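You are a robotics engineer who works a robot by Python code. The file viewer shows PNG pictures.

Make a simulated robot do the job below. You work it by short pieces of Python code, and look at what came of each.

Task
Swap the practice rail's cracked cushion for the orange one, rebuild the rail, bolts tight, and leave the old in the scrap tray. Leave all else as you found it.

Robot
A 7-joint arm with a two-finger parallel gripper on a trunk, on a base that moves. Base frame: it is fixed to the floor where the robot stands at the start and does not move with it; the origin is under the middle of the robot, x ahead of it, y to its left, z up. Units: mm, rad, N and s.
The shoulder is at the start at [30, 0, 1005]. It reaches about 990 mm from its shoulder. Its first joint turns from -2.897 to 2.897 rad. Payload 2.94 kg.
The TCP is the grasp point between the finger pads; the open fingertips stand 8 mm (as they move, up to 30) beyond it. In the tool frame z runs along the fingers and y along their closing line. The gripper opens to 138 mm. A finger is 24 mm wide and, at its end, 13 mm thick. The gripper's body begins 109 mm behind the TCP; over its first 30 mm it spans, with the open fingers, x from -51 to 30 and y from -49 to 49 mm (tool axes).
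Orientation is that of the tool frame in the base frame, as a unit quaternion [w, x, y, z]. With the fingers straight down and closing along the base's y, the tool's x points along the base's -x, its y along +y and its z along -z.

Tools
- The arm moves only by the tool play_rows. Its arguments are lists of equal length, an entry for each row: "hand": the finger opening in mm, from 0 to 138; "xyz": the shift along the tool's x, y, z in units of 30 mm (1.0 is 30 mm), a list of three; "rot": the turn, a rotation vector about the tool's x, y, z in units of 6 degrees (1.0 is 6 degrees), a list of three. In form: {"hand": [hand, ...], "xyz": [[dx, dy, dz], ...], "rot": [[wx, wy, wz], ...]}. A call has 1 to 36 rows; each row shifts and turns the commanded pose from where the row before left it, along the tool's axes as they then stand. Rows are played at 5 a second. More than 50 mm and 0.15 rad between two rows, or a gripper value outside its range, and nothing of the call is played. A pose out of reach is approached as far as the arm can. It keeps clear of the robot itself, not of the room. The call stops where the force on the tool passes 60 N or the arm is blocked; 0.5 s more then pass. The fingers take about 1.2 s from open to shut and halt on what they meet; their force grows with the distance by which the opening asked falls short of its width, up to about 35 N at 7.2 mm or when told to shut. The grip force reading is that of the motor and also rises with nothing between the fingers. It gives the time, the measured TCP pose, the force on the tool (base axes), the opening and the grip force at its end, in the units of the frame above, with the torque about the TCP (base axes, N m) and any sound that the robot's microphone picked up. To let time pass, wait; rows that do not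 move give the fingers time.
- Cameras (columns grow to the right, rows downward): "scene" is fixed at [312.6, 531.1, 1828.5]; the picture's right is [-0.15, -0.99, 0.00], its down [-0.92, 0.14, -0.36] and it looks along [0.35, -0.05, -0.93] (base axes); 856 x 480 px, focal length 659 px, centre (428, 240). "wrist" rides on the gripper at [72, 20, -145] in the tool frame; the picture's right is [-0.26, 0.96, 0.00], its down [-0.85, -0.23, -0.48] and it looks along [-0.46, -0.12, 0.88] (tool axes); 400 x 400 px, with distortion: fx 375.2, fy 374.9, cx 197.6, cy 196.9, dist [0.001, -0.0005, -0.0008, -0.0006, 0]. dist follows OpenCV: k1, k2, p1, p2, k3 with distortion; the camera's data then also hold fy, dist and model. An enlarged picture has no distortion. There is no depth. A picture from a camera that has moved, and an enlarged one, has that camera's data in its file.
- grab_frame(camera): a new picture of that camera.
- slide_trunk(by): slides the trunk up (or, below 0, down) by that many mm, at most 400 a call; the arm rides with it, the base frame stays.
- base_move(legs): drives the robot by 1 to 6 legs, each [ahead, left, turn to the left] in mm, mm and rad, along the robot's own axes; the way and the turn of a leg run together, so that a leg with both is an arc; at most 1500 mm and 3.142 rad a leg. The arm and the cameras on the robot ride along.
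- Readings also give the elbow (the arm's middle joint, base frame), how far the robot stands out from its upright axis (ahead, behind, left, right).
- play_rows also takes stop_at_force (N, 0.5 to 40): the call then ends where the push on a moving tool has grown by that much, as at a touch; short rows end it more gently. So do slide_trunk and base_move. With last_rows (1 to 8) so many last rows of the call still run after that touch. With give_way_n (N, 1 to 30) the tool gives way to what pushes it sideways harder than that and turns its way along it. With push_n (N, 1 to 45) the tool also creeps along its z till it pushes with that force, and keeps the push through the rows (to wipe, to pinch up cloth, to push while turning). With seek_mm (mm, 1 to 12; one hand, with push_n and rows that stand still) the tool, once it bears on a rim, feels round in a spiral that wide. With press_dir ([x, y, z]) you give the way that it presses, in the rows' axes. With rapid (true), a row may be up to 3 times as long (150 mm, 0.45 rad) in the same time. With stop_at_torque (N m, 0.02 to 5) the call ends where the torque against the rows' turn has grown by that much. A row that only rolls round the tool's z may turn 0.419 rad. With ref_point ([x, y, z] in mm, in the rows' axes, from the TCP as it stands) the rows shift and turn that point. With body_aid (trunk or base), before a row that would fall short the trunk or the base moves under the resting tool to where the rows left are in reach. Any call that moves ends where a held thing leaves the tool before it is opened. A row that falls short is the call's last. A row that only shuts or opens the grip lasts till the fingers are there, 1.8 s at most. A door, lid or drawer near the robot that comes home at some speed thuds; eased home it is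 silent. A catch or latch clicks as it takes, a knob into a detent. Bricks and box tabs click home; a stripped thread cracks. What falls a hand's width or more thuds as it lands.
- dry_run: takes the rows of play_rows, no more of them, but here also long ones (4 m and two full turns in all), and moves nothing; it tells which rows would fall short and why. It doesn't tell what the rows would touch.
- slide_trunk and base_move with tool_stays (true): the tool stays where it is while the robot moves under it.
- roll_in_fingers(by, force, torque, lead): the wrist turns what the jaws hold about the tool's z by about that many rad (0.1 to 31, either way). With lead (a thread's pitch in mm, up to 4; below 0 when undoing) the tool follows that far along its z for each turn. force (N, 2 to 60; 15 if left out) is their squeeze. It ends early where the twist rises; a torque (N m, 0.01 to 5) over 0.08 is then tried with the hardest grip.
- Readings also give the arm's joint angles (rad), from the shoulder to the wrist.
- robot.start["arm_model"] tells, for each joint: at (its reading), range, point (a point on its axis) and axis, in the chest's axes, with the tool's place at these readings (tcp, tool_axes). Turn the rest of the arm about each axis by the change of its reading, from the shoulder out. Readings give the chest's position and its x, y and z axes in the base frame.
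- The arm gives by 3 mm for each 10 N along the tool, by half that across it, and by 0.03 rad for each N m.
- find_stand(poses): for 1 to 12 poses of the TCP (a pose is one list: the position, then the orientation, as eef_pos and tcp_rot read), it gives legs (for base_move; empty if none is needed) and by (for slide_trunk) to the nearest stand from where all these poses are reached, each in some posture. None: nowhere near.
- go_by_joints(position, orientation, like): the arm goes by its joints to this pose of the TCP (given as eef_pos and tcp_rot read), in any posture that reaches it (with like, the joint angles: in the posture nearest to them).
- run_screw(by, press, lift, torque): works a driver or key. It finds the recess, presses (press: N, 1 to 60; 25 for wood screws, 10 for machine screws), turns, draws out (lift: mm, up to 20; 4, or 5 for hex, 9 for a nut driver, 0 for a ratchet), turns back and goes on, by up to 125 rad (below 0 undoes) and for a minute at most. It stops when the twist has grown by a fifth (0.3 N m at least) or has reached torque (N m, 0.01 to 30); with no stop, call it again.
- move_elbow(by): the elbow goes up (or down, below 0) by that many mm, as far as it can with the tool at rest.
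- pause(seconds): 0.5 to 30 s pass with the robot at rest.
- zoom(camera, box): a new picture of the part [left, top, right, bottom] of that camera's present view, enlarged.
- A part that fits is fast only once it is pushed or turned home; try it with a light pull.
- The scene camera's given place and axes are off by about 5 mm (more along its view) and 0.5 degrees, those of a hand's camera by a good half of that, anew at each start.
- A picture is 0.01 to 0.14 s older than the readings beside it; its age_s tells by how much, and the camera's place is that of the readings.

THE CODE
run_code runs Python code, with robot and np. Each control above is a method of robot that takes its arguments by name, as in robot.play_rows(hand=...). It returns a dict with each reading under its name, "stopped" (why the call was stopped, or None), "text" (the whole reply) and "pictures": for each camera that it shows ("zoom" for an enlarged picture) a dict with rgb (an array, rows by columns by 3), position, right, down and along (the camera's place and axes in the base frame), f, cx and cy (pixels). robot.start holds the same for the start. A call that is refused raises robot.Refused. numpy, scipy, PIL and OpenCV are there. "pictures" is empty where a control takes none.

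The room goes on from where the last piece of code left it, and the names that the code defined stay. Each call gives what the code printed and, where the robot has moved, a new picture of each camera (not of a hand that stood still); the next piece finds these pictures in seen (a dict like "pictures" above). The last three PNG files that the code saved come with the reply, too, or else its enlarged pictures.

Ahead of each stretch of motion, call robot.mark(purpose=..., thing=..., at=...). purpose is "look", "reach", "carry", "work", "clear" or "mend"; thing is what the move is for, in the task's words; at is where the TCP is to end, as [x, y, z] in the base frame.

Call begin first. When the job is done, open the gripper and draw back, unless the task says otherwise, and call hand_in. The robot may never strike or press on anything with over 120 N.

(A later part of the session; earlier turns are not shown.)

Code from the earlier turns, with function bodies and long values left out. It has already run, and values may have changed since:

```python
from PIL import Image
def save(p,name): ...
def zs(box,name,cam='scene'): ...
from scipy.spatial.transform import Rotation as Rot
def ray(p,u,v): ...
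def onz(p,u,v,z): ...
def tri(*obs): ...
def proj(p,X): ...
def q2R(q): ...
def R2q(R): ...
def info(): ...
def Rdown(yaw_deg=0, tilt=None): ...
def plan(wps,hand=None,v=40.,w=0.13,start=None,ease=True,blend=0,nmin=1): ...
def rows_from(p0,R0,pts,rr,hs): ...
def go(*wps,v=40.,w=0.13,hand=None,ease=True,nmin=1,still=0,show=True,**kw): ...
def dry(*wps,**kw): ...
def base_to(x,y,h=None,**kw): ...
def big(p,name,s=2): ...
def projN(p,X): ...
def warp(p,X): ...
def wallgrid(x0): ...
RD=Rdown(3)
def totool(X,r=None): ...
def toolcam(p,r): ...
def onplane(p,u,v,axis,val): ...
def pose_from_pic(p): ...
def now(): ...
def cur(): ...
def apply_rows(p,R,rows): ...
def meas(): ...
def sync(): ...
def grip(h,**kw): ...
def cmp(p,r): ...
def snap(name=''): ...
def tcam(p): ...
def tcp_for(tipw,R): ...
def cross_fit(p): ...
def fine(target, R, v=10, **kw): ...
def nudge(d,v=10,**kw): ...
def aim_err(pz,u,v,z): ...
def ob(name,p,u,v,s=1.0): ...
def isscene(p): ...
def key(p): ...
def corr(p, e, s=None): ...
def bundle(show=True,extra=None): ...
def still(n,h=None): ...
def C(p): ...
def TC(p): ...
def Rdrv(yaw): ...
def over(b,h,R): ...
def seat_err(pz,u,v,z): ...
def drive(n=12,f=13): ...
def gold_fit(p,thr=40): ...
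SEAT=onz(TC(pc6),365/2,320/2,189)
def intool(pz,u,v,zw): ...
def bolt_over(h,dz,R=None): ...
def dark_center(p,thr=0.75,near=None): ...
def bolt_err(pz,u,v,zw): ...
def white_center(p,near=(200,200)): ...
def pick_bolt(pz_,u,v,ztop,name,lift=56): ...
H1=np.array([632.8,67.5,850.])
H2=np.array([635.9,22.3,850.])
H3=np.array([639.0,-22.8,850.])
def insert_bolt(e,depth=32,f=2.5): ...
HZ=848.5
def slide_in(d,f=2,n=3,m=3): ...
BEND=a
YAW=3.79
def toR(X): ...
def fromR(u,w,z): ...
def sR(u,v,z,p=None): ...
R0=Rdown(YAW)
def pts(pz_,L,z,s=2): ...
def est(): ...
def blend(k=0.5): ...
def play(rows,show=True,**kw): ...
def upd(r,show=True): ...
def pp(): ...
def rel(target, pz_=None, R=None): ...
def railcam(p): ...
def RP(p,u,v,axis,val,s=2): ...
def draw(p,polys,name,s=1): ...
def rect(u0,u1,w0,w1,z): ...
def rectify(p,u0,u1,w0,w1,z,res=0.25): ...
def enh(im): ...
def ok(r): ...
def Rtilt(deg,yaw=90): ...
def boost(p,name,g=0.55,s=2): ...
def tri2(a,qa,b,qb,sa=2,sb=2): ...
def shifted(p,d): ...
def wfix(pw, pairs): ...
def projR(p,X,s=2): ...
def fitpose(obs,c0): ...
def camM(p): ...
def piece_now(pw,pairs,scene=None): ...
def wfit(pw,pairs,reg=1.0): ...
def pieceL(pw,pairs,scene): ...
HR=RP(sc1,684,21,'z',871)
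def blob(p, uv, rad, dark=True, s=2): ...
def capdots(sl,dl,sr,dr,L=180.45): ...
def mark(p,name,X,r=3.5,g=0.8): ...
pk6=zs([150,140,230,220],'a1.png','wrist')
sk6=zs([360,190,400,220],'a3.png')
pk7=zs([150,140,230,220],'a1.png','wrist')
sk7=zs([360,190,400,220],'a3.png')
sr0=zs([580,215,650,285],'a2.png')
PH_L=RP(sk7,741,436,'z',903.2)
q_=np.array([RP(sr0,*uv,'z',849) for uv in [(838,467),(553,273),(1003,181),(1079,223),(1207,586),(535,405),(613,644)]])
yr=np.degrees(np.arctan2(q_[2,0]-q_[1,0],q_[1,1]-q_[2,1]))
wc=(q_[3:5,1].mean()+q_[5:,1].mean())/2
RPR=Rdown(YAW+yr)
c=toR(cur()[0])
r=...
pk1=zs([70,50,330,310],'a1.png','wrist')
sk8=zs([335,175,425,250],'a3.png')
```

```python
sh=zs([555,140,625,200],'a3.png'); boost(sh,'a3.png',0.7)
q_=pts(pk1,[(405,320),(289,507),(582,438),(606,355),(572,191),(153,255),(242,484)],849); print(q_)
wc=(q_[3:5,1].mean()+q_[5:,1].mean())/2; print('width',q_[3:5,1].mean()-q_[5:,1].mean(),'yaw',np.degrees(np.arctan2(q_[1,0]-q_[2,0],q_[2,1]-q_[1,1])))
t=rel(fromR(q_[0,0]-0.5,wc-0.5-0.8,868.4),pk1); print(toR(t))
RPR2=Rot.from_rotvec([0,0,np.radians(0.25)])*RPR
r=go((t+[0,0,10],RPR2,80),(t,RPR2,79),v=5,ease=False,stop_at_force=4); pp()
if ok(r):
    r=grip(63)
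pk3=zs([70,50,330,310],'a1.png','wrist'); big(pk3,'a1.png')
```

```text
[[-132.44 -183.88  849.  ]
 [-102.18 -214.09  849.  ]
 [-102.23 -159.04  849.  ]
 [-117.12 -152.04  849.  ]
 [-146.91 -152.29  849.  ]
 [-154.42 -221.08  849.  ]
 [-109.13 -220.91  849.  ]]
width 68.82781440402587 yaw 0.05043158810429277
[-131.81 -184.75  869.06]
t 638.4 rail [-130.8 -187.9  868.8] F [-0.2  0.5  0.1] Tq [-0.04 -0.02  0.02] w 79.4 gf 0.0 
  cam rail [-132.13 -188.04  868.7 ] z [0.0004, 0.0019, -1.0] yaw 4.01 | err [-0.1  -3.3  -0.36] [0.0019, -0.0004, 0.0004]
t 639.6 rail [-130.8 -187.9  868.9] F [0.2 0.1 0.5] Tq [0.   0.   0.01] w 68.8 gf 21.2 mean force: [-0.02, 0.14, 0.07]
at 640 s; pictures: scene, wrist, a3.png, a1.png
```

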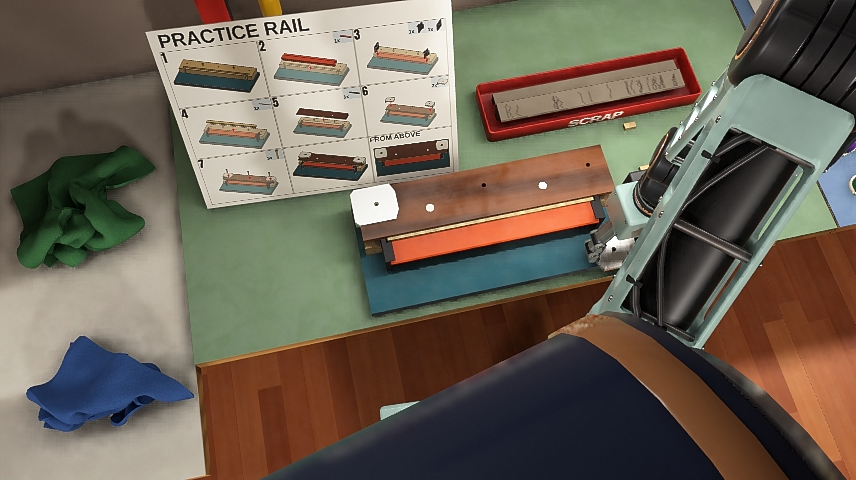

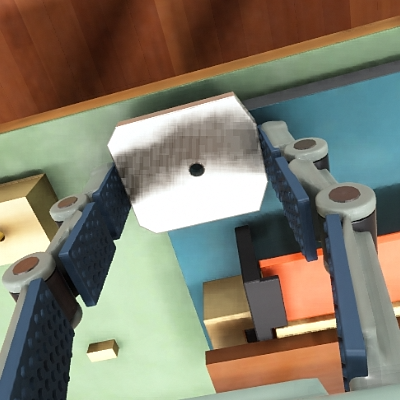

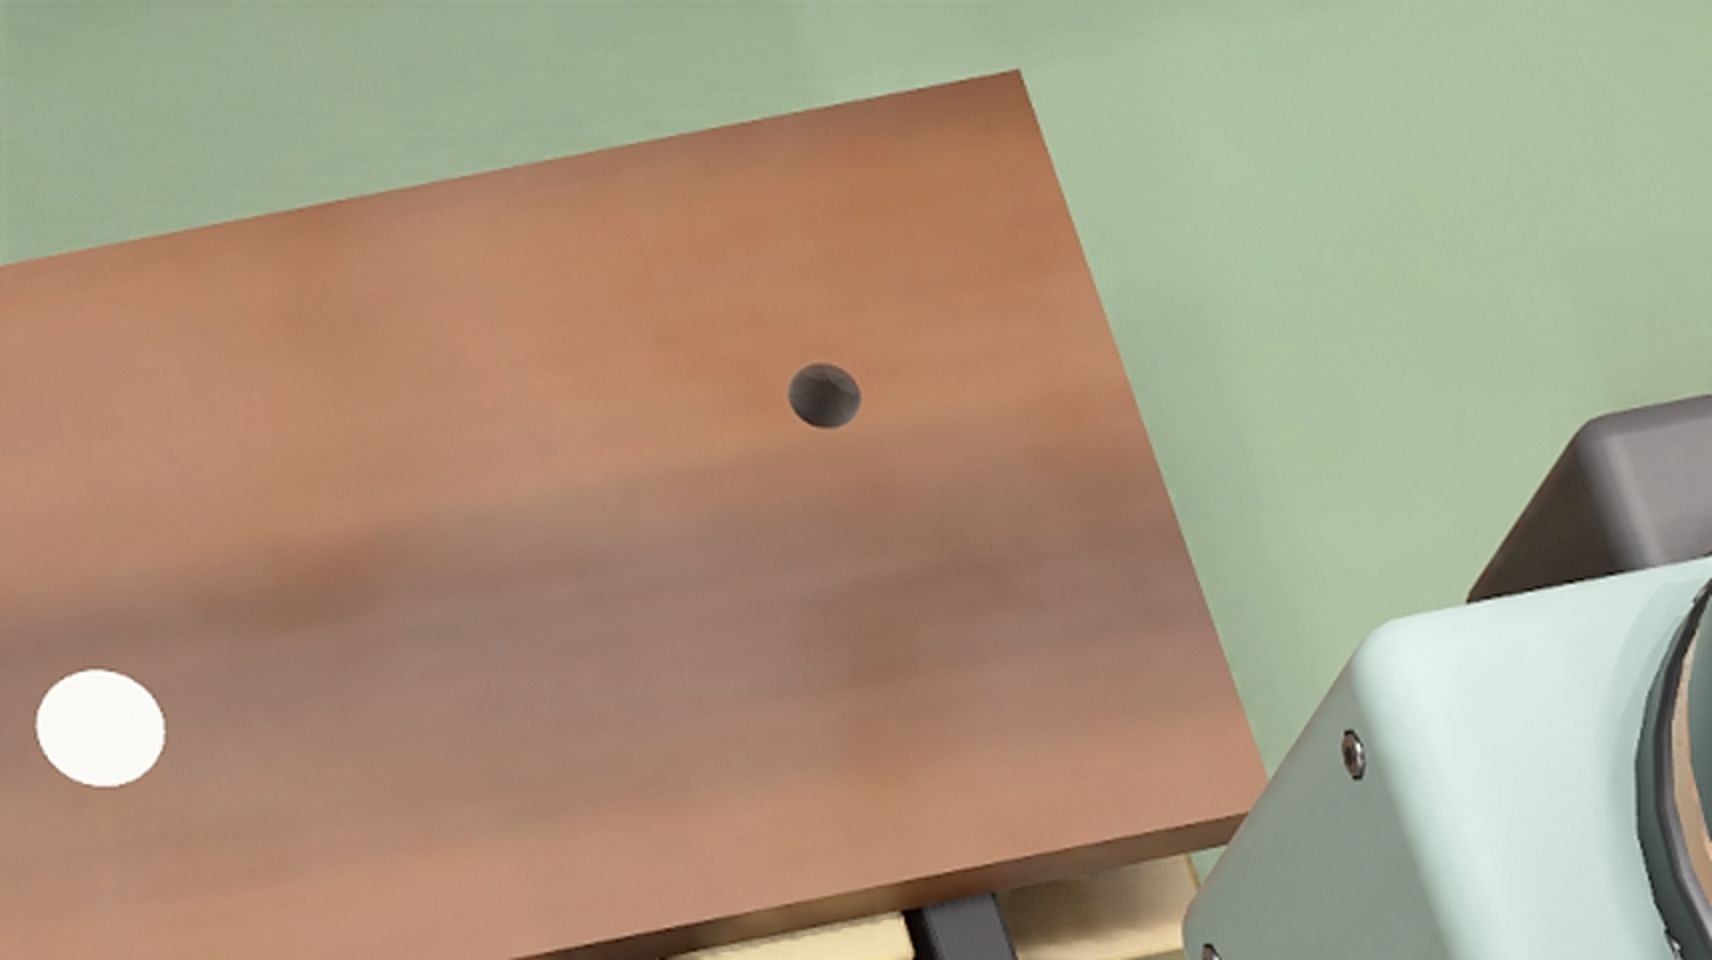

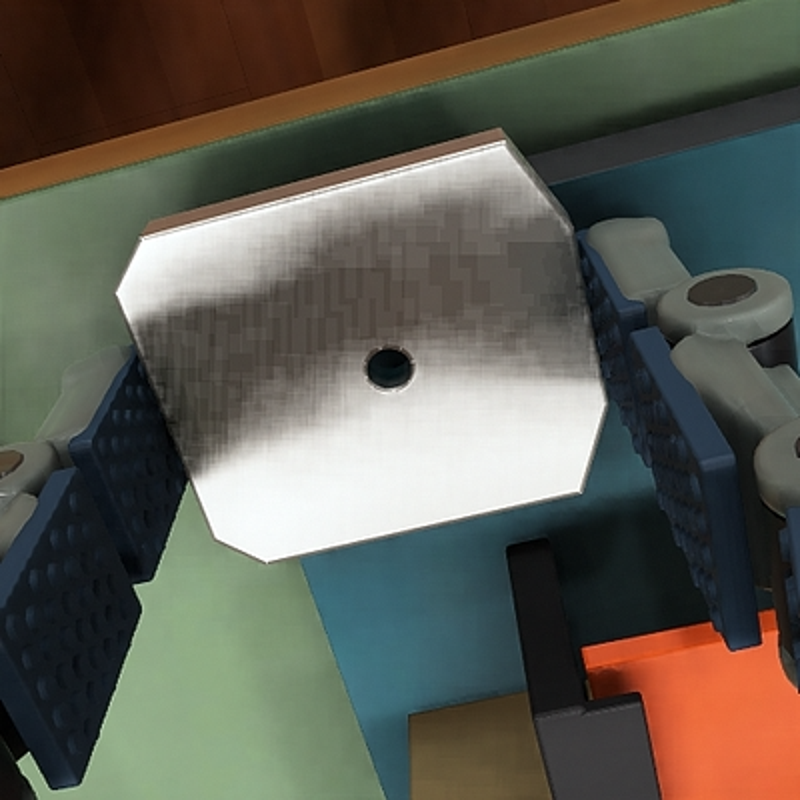

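```python
CH_R=RP(sh,825,396,'z',895.1); print('cap hole R',CH_R,'body',HR); print('plate hole rel TCP',pts(pk3,[(389,368)],849)[0]-toR(pose_from_pic(pk3)[0]))
robot.mark(purpose='carry',thing='right corner plate onto the cap',at=fromR(0,-173.5,922.5).tolist())
c=toR(cur()[0])
r=go((fromR(c[0],c[1],900),RPR2),(fromR(-122,c[1],938),RPR2),(fromR(-95,c[1],948),RPR2),(fromR(-8,-177,948),R0),(fromR(-0.8,-173,943),R0),(fromR(-0.8,-173,931),R0),v=16,still=1); ok(r); pp()
pk4=zs([70,50,330,310],'a1.png','wrist'); big(pk4,'a1.png')
pk5=zs([155,135,235,215],'a2.png','wrist'); big(pk5,'a2.png')
sk4=zs([555,130,645,205],'a3.png'); boost(sk4,'a3.png',0.8)
```

```text
cap hole R [  -0.11 -170.77  895.1 ] body [   0.48 -170.41  871.  ]
plate hole rel TCP [  0.52   3.33 -19.88]
t 642.9 rail [  -0.5 -174.9  931. ] F [ 0.6  0.4 -0.7] Tq [ 0.    0.   -0.03] w 68.8 gf 21.4 
  cam rail [  -1.03 -175.75  930.06] z [0.0049, -0.0005, -1.0] yaw 3.44 | err [-0.05 -2.75 -0.94] [-0.0005, -0.0049, -0.0061]
at 643 s; pictures: scene, wrist, a1.png, a2.png, a3.png
```

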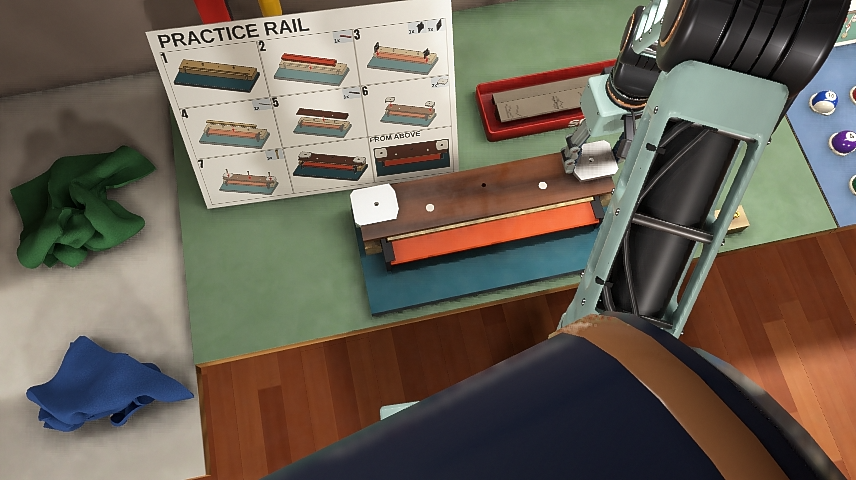

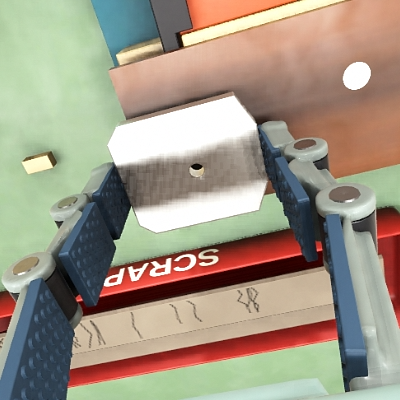

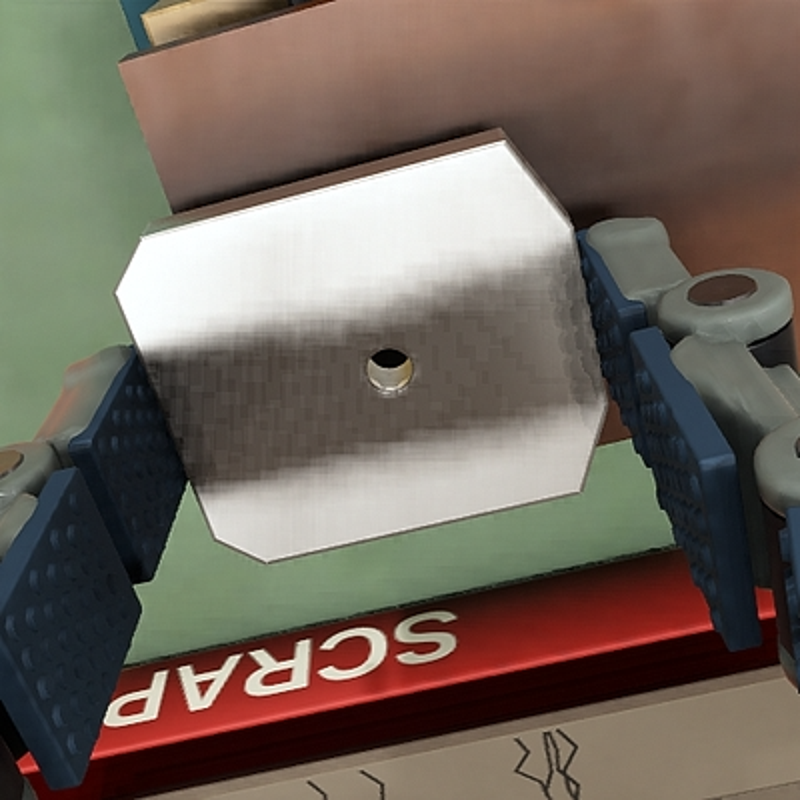

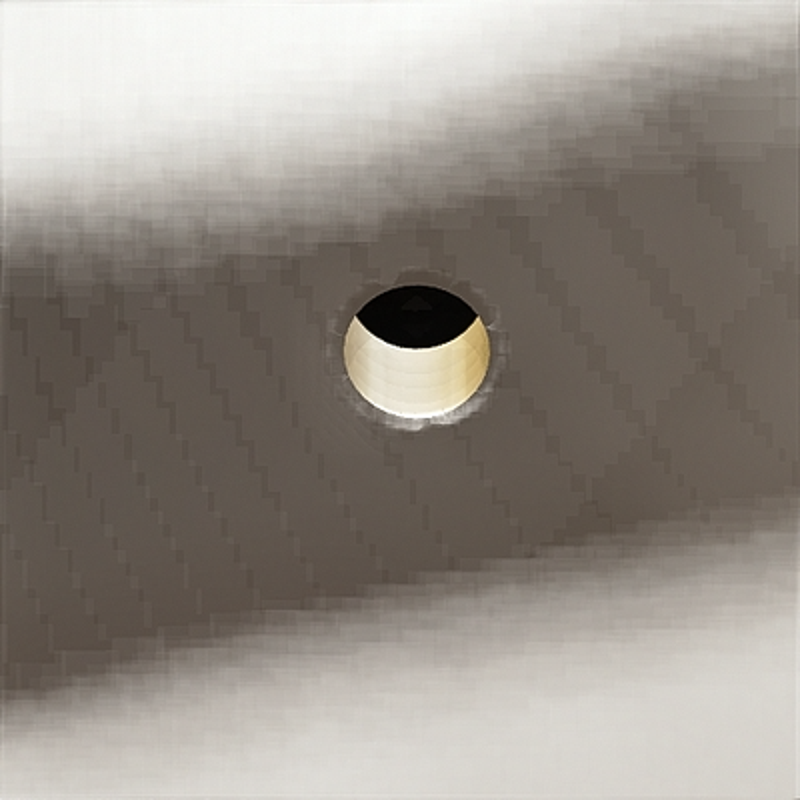

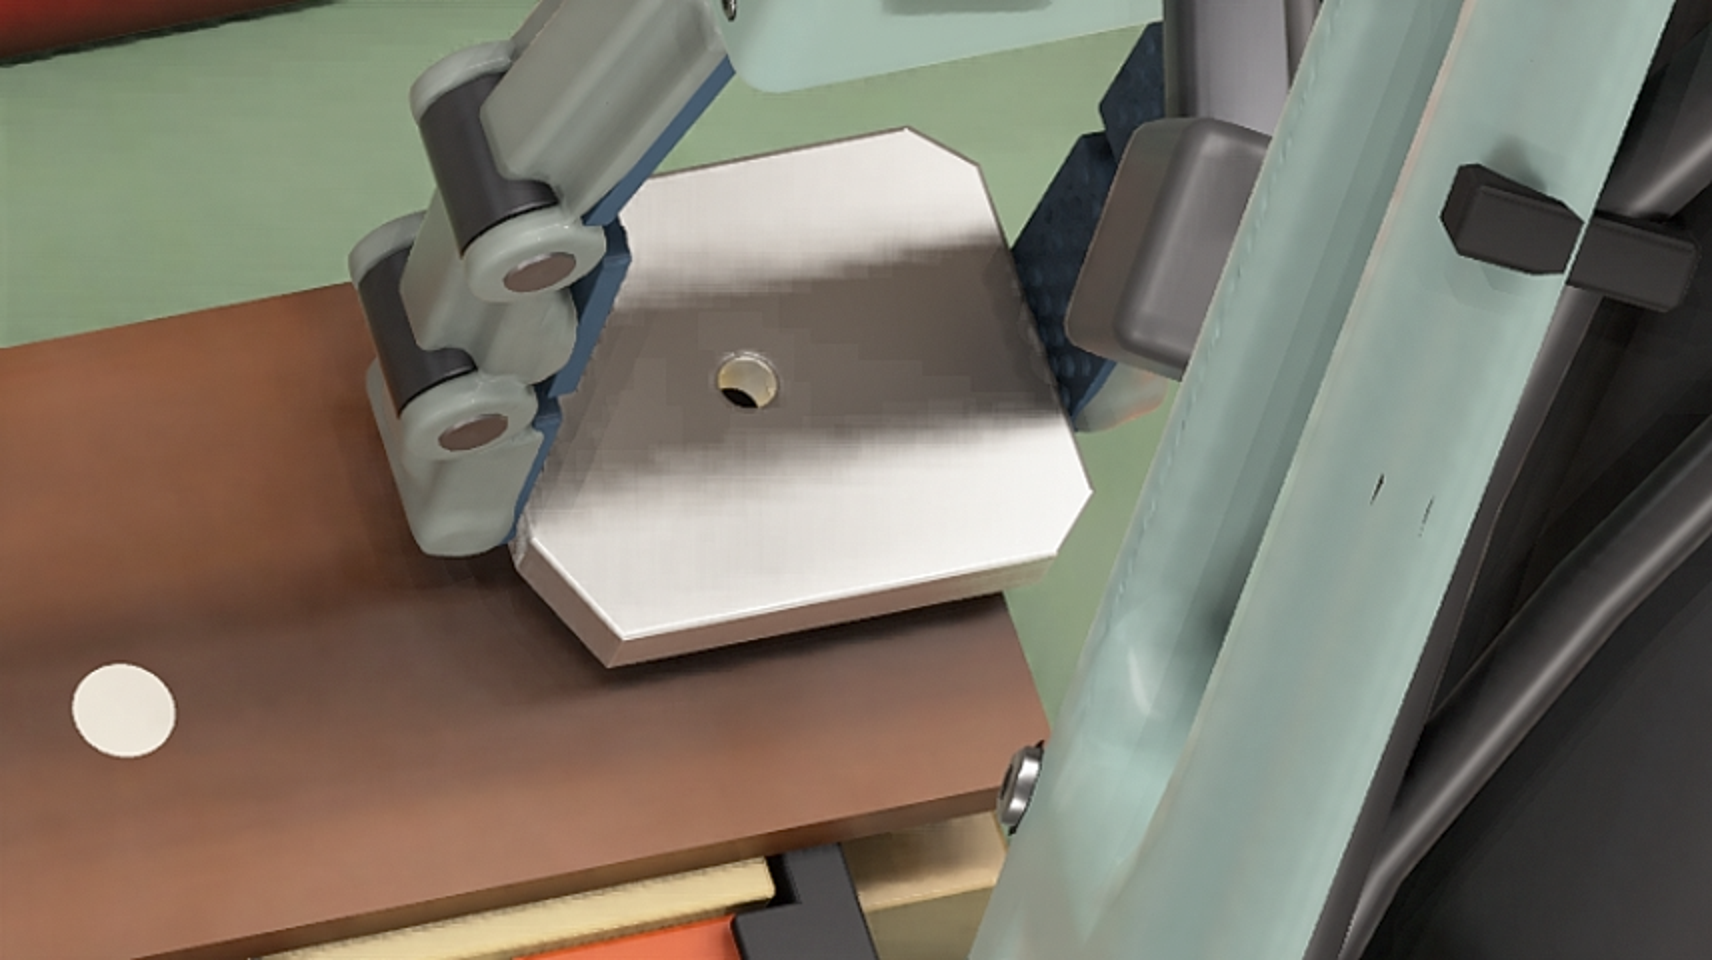

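```python
wk=wfit(pk4,[((117,62),RP(sh,1019,68,'z',895.1)+[-82.9,0,0])],reg=1.5)
hh,e=tri2(sk4,(747,381),wk,(390,369)); print(hh,e, tri2(sk4,(622,639),wk,(504,141)),tri2(sk4,(1057,553),wk,(140,237)))
TH=np.array([0.15,-170.6]); d=TH-hh[:2]; print(d)
c=toR(cur()[0]); RPR3=Rot.from_rotvec([0,0,np.radians(0.1)])*R0
r=go((fromR(c[0]+d[0]-0.6,c[1]+d[1]*0.8,c[2]-3),RPR3),(fromR(c[0]+d[0]-0.6,c[1]+d[1]*0.8,c[2]-9),RPR3),v=1.2,ease=False,stop_at_force=2.5); ok(r); pp()
pk6=zs([155,135,235,215],'a1.png','wrist'); big(pk6,'a1.png')
sk6=zs([570,148,610,178],'a3.png'); mark(sk6,'a3.png',(0.15,-170.6,903.2))
```

```text
shift [ 0.81 -0.13  0.14] res [ 0.   0.3  1.2 -0.2  0.2]
[   0.1  -172.44  911.21] 0.23 (array([ -29.34, -147.8 ,  909.61]), np.float64(0.42)) (array([ -29.29, -203.  ,  909.1 ]), np.float64(0.24))
[0.05 1.84]
t 645.2 rail [   0.7 -173.   924.6] F [-0.5 -0.5  0.7] Tq [ 0.06  0.06 -0.03] w 68.8 gf 20.9 stopped in row 8: the force on the tool changed by as much as was asked
!!! stopped in row 8: the force on the tool changed by as much as was asked; the commanded pose now lies on the row's line, as far along as the tool got
  cam rail [   0.03 -172.85  924.27] z [0.0052, 0.0007, -1.0] yaw 3.52 | err [ 1.46 -1.23 -0.17] [0.0007, -0.0052, -0.0065]
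at 645 s; pictures: scene, wrist, a1.png, a3.png
```

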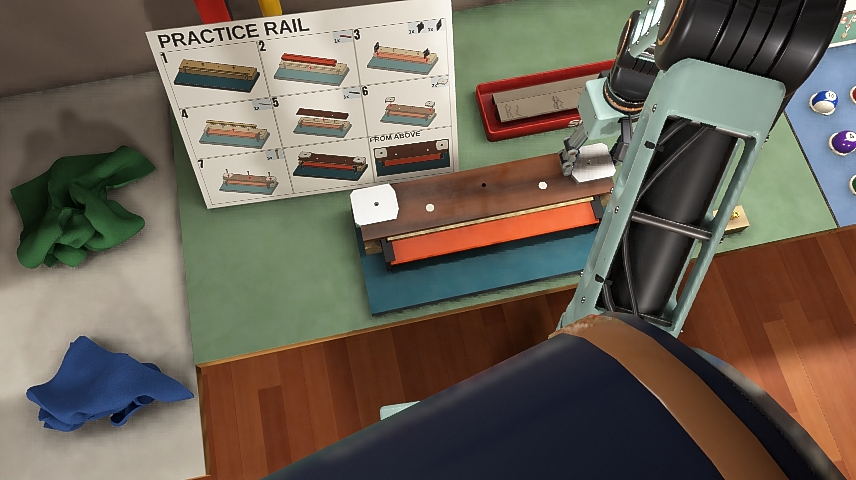

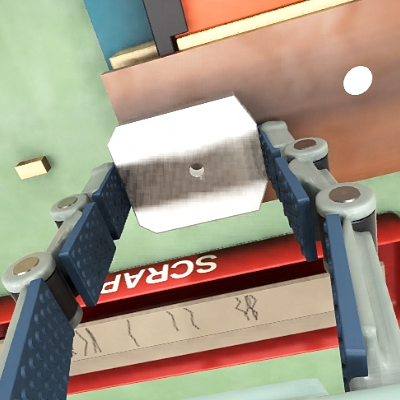

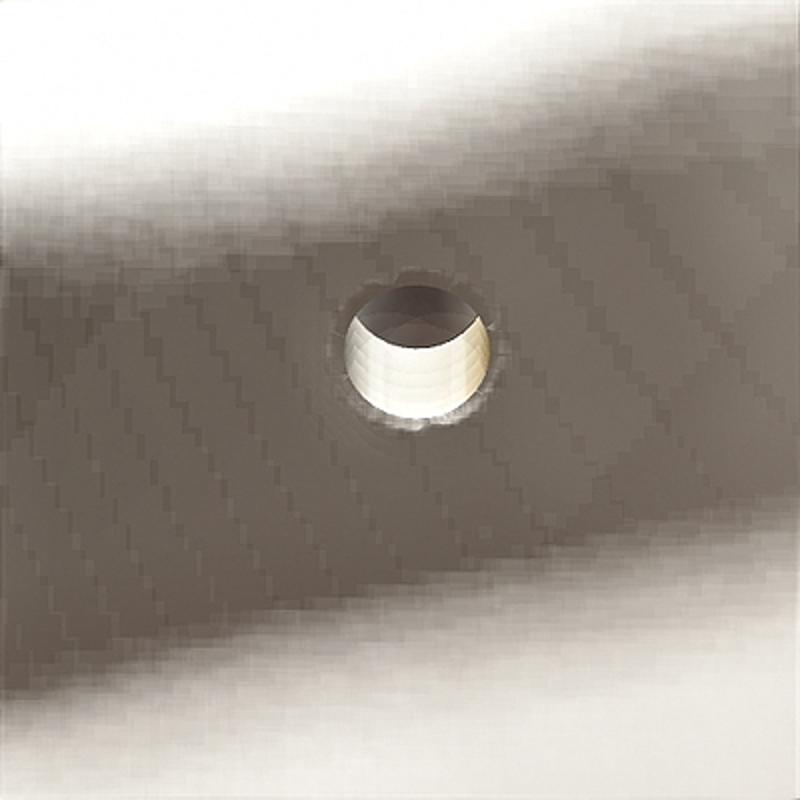

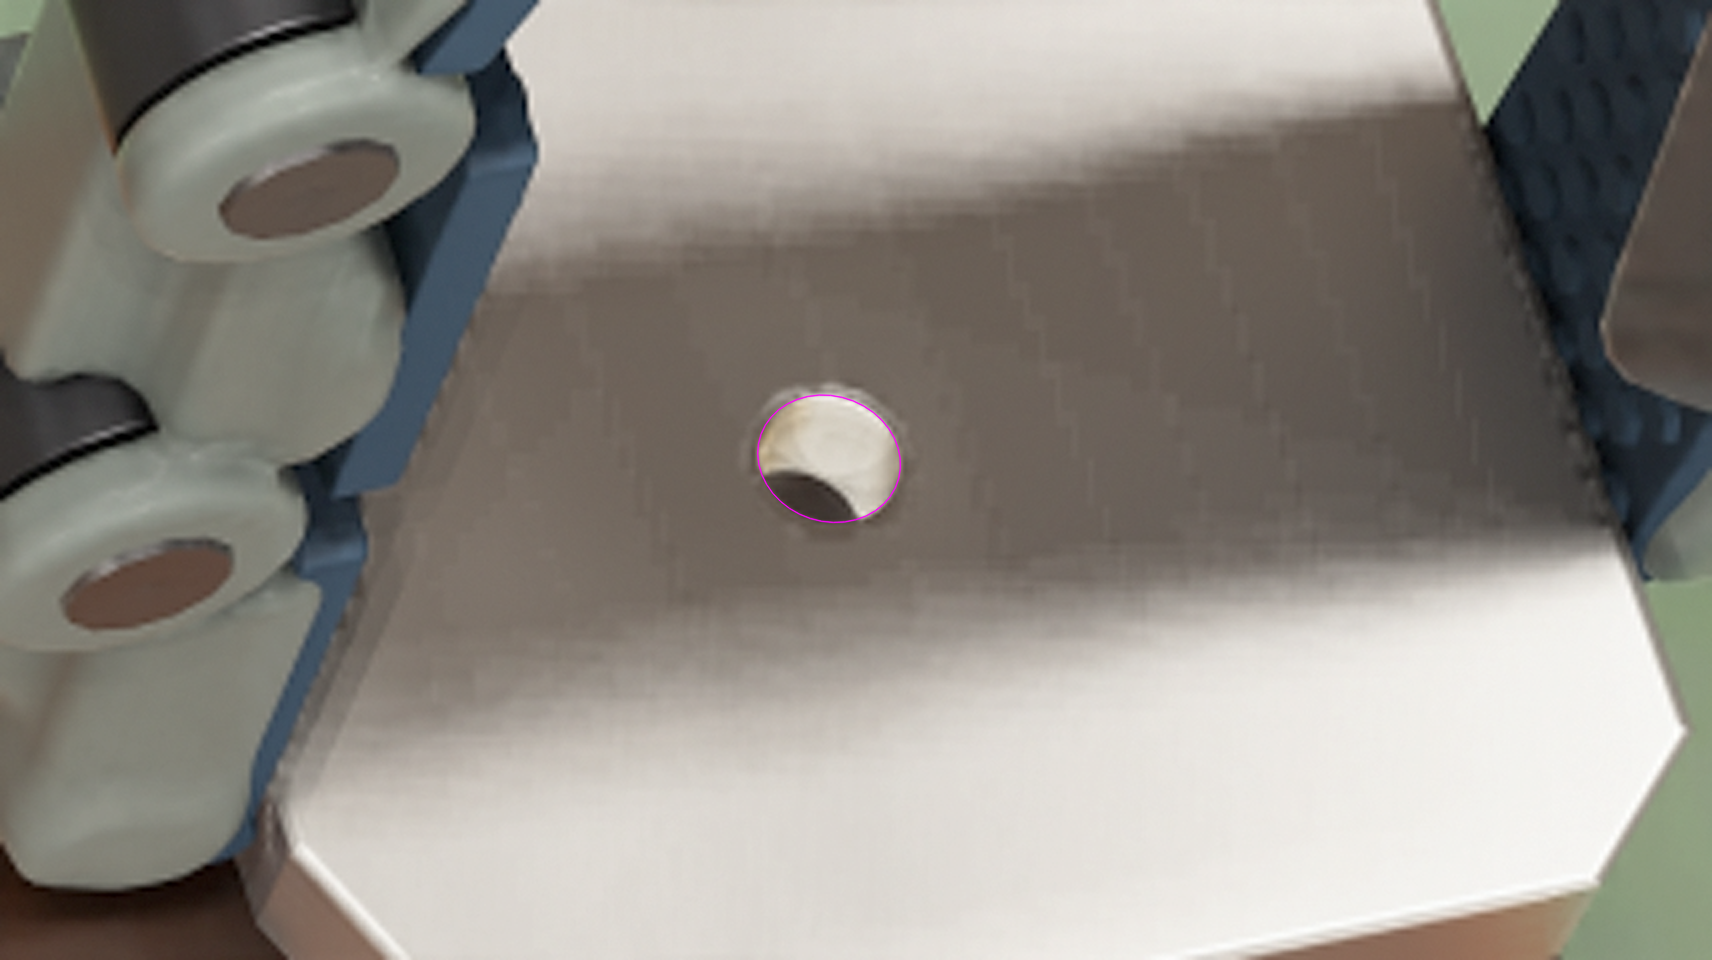

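```python
robot.mark(purpose='clear',thing='right corner plate',at=fromR(-1,-173,940).tolist())
r=play(dict(hand=[68,72,76,79],xyz=[[0,0,0]]*4,rot=[[0,0,0]]*4)); ok(r)
pk7=zs([155,135,235,215],'a1.png','wrist'); big(pk7,'a1.png')
sk7=zs([570,148,610,178],'a3.png'); mark(sk7,'a3.png',(0.15,-170.6,903.2))
print(BEND,SEAT,H1,H2,H3,HZ)
```

```text
t 646.7 rail [   0.7 -173.   924.6] F [-0.4 -0.3  0. ] Tq [-0.01 -0.01 -0.02] w 79.4 gf 0.1 mean force: [0.03, 0.26, 0.1]
[-1.73  0.49 65.  ] [ -0.64   0.67 189.  ] [632.8  67.5 850. ] [635.9  22.3 850. ] [639.  -22.8 848.5] 848.5
at 647 s; pictures: scene, wrist, a1.png, a3.png
```

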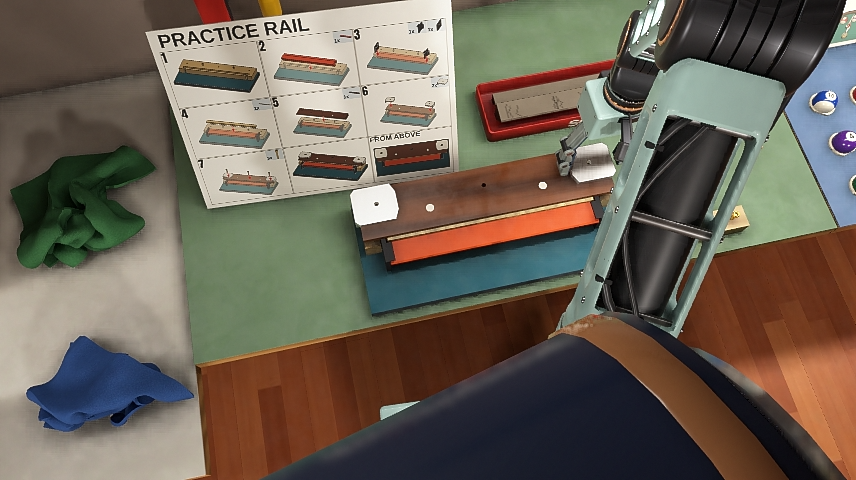

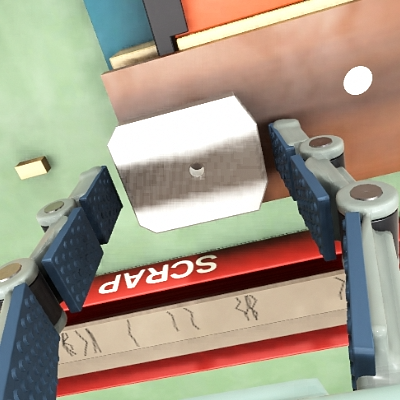

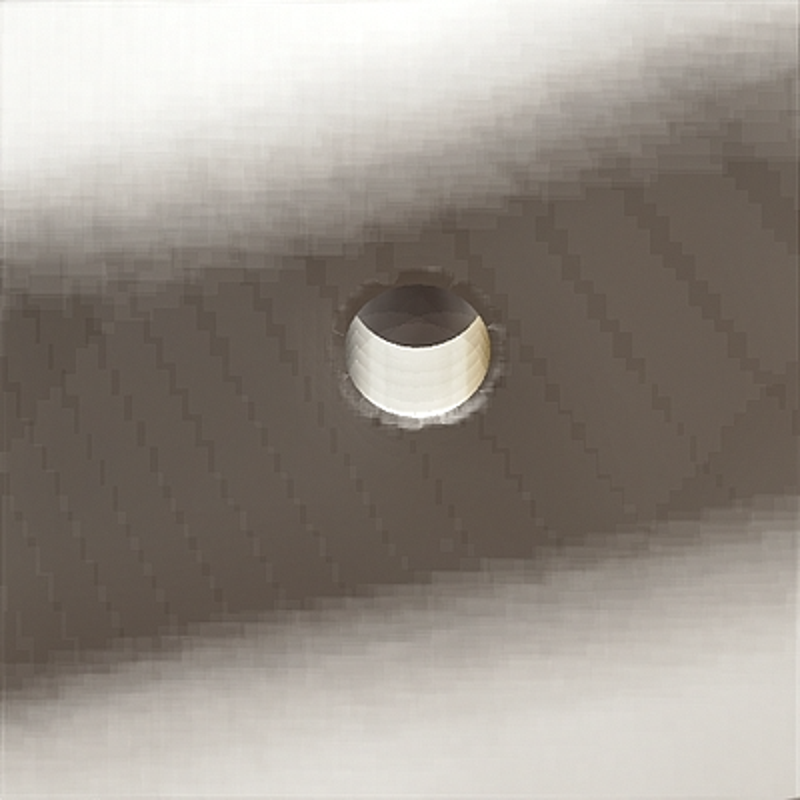

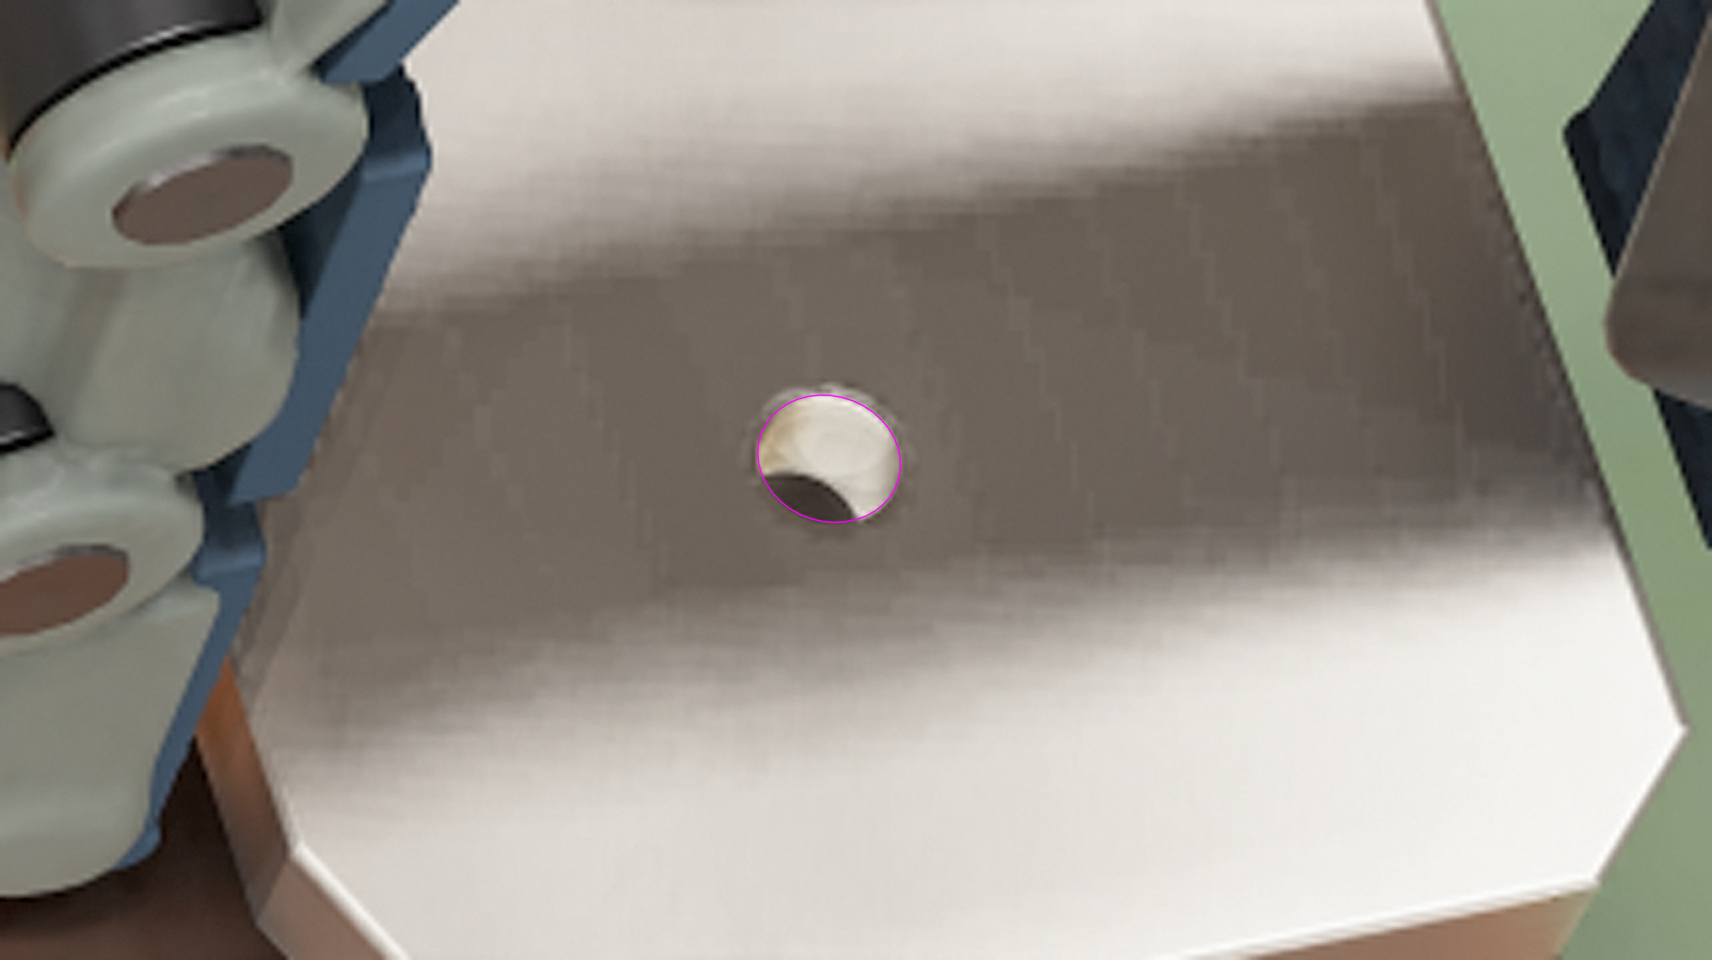

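```python
for n in ('pf1','G0','G1','pg1','pg2','pg3','pg4','ph1','Hh1','ph2','ph3','pi1','pi2','pj1','pj2','pj3','pj4','K2','pk2b'):
    p_=globals()[n]
    try: print(n,toR(pose_from_pic(p_)[0]).round(1),p_['f'],p_['cx'],p_['cy'])
    except Exception as e: print(n,e)
names=['pg1','pg2','pg3','pg4','ph1','ph2','ph3','pi1','pi2','pj1','pj2','pj3']
im=np.concatenate([np.concatenate([globals()[n]['rgb'] for n in names[i:i+4]],1) for i in (0,4,8)],0); Image.fromarray(im).save('a2.png')
print(R2q(RD),R2q(R0))
```

```text
pf1 [ 334.1  355.  1105.5] 2308.5 200.4 811.6
G0 [ 336.8  356.5 1096.4] 375.2 197.6 196.9
G1 [  0.2 166.3 974.5] 375.2 197.6 196.9
pg1 [  0.2 166.3 974.5] 1072.0 193.0 391.0
pg2 [ -0.2 173.2 931.3] 1500.3 190.4 347.5
pg3 [  0.7 168.7 965.2] 1500.3 190.4 347.5
pg4 [  2.2 170.2 986.3] 1500.3 190.4 387.4
ph1 [-121.3 -295.7  927.3] 1500.3 190.4 387.4
Hh1 [-121.3 -295.7  927.3] 375.2 197.6 196.9
ph2 [-124.2 -295.2  917.3] 3000.6 260.9 695.1
ph3 [-121.  -294.6  888. ] 1500.3 190.4 387.4
pi1 [ -0.    0.7 939.7] 1500.3 190.4 387.4
pi2 [ -1.5  -0.2 978. ] 1500.3 190.4 387.4
pj1 [-123.1 -343.1  918.5] 3000.6 260.9 735.3
pj2 [-122.4 -342.1  918.1] 3000.6 260.9 735.3
pj3 [-124.3 -340.2  909.9] 1500.3 190.4 387.4
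pj4 [-122.8 -340.6  907.5] 1500.3 190.4 387.4
K2 [   0.5 -172.6  989.3] 375.2 197.6 196.9
pk2b [   0.5 -172.6  989.3] 750.5 215.0 313.6
[0.0, -0.026176948307873156, 0.9996573249755574, 0.0] [0.0, -0.03306795977750166, 0.999453105471264, 0.0]
at 647 s; pictures: a2.png
```

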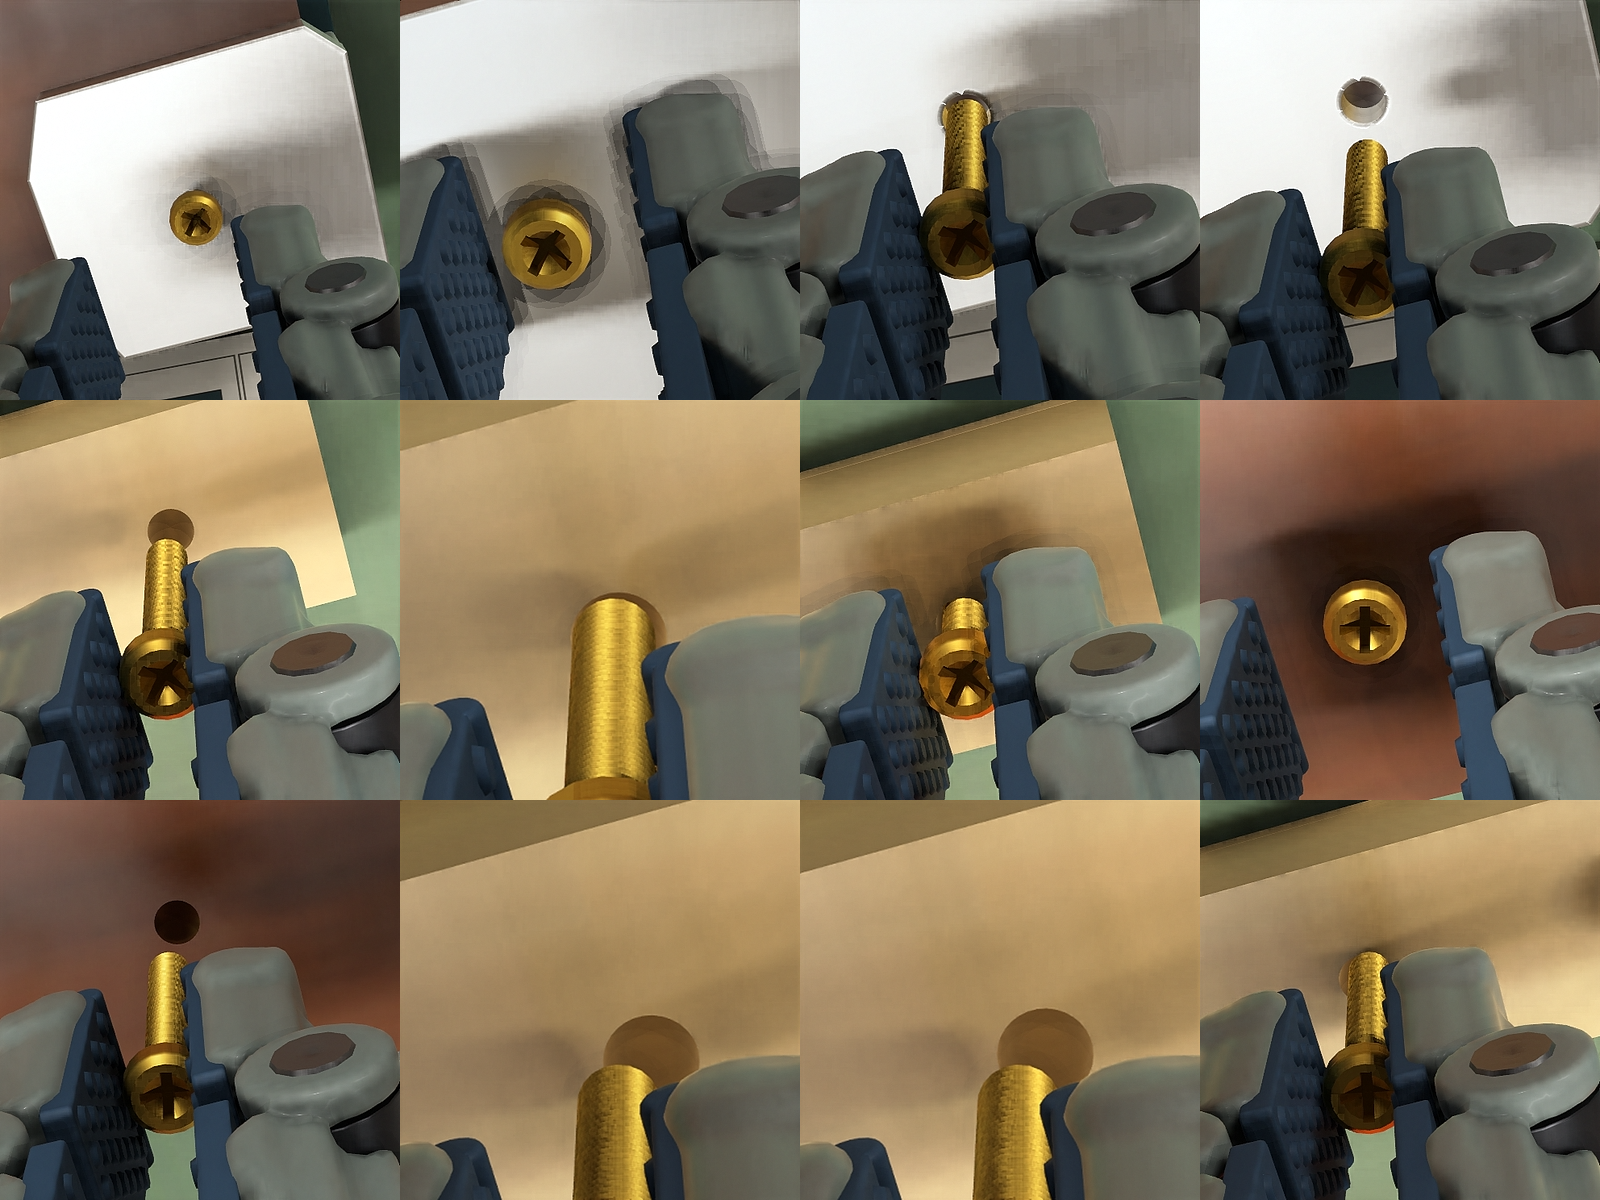

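```python
c=toR(cur()[0])
r=go((fromR(c[0],c[1],c[2]+16),R0,80),v=9)
h3=toR(H3); print(h3,toR(H2),toR(H1))
if ok(r):
    robot.mark(purpose='reach',thing='right bolt',at=fromR(h3[0],h3[1],888).tolist())
    r=go((fromR(-15,-200,945),R0,70),(fromR(h3[0]+5,h3[1]+12,930),R0,22),(fromR(h3[0]-0.5,h3[1]+1,917),R0,21),(fromR(h3[0]-0.5,h3[1]+1,903),R0,21),v=30,still=1); ok(r); pp()
pb1=zs([150,100,250,200],'a1.png','wrist'); big(pb1,'a1.png')
sb1=zs([650,195,760,255],'a2.png')
sb2=zs([555,140,625,200],'a3.png'); boost(sb2,'a3.png',1.0)
```

```text
t 647.9 rail [  -1.4 -172.3  940.2] F [-0.2  0.  -0.4] Tq [-0.04 -0.03  0.02] w 79.4 gf 0.1 
[-120.56 -385.67  848.5 ] [-120.67 -340.47  850.  ] [-120.77 -295.16  850.  ]
t 650.8 rail [-121.6 -386.   901.9] F [-0.2 -0.2 -0.4] Tq [-0.02  0.   -0.06] w 20.3 gf 0.0 
  cam rail [-122.43 -385.8   902.28] z [-0.0024, 0.0025, -1.0] yaw 3.48 | err [-1.29 -1.21 -0.72] [0.0025, 0.0024, -0.0054]
at 651 s; pictures: scene, wrist, a1.png, a2.png, a3.png
```

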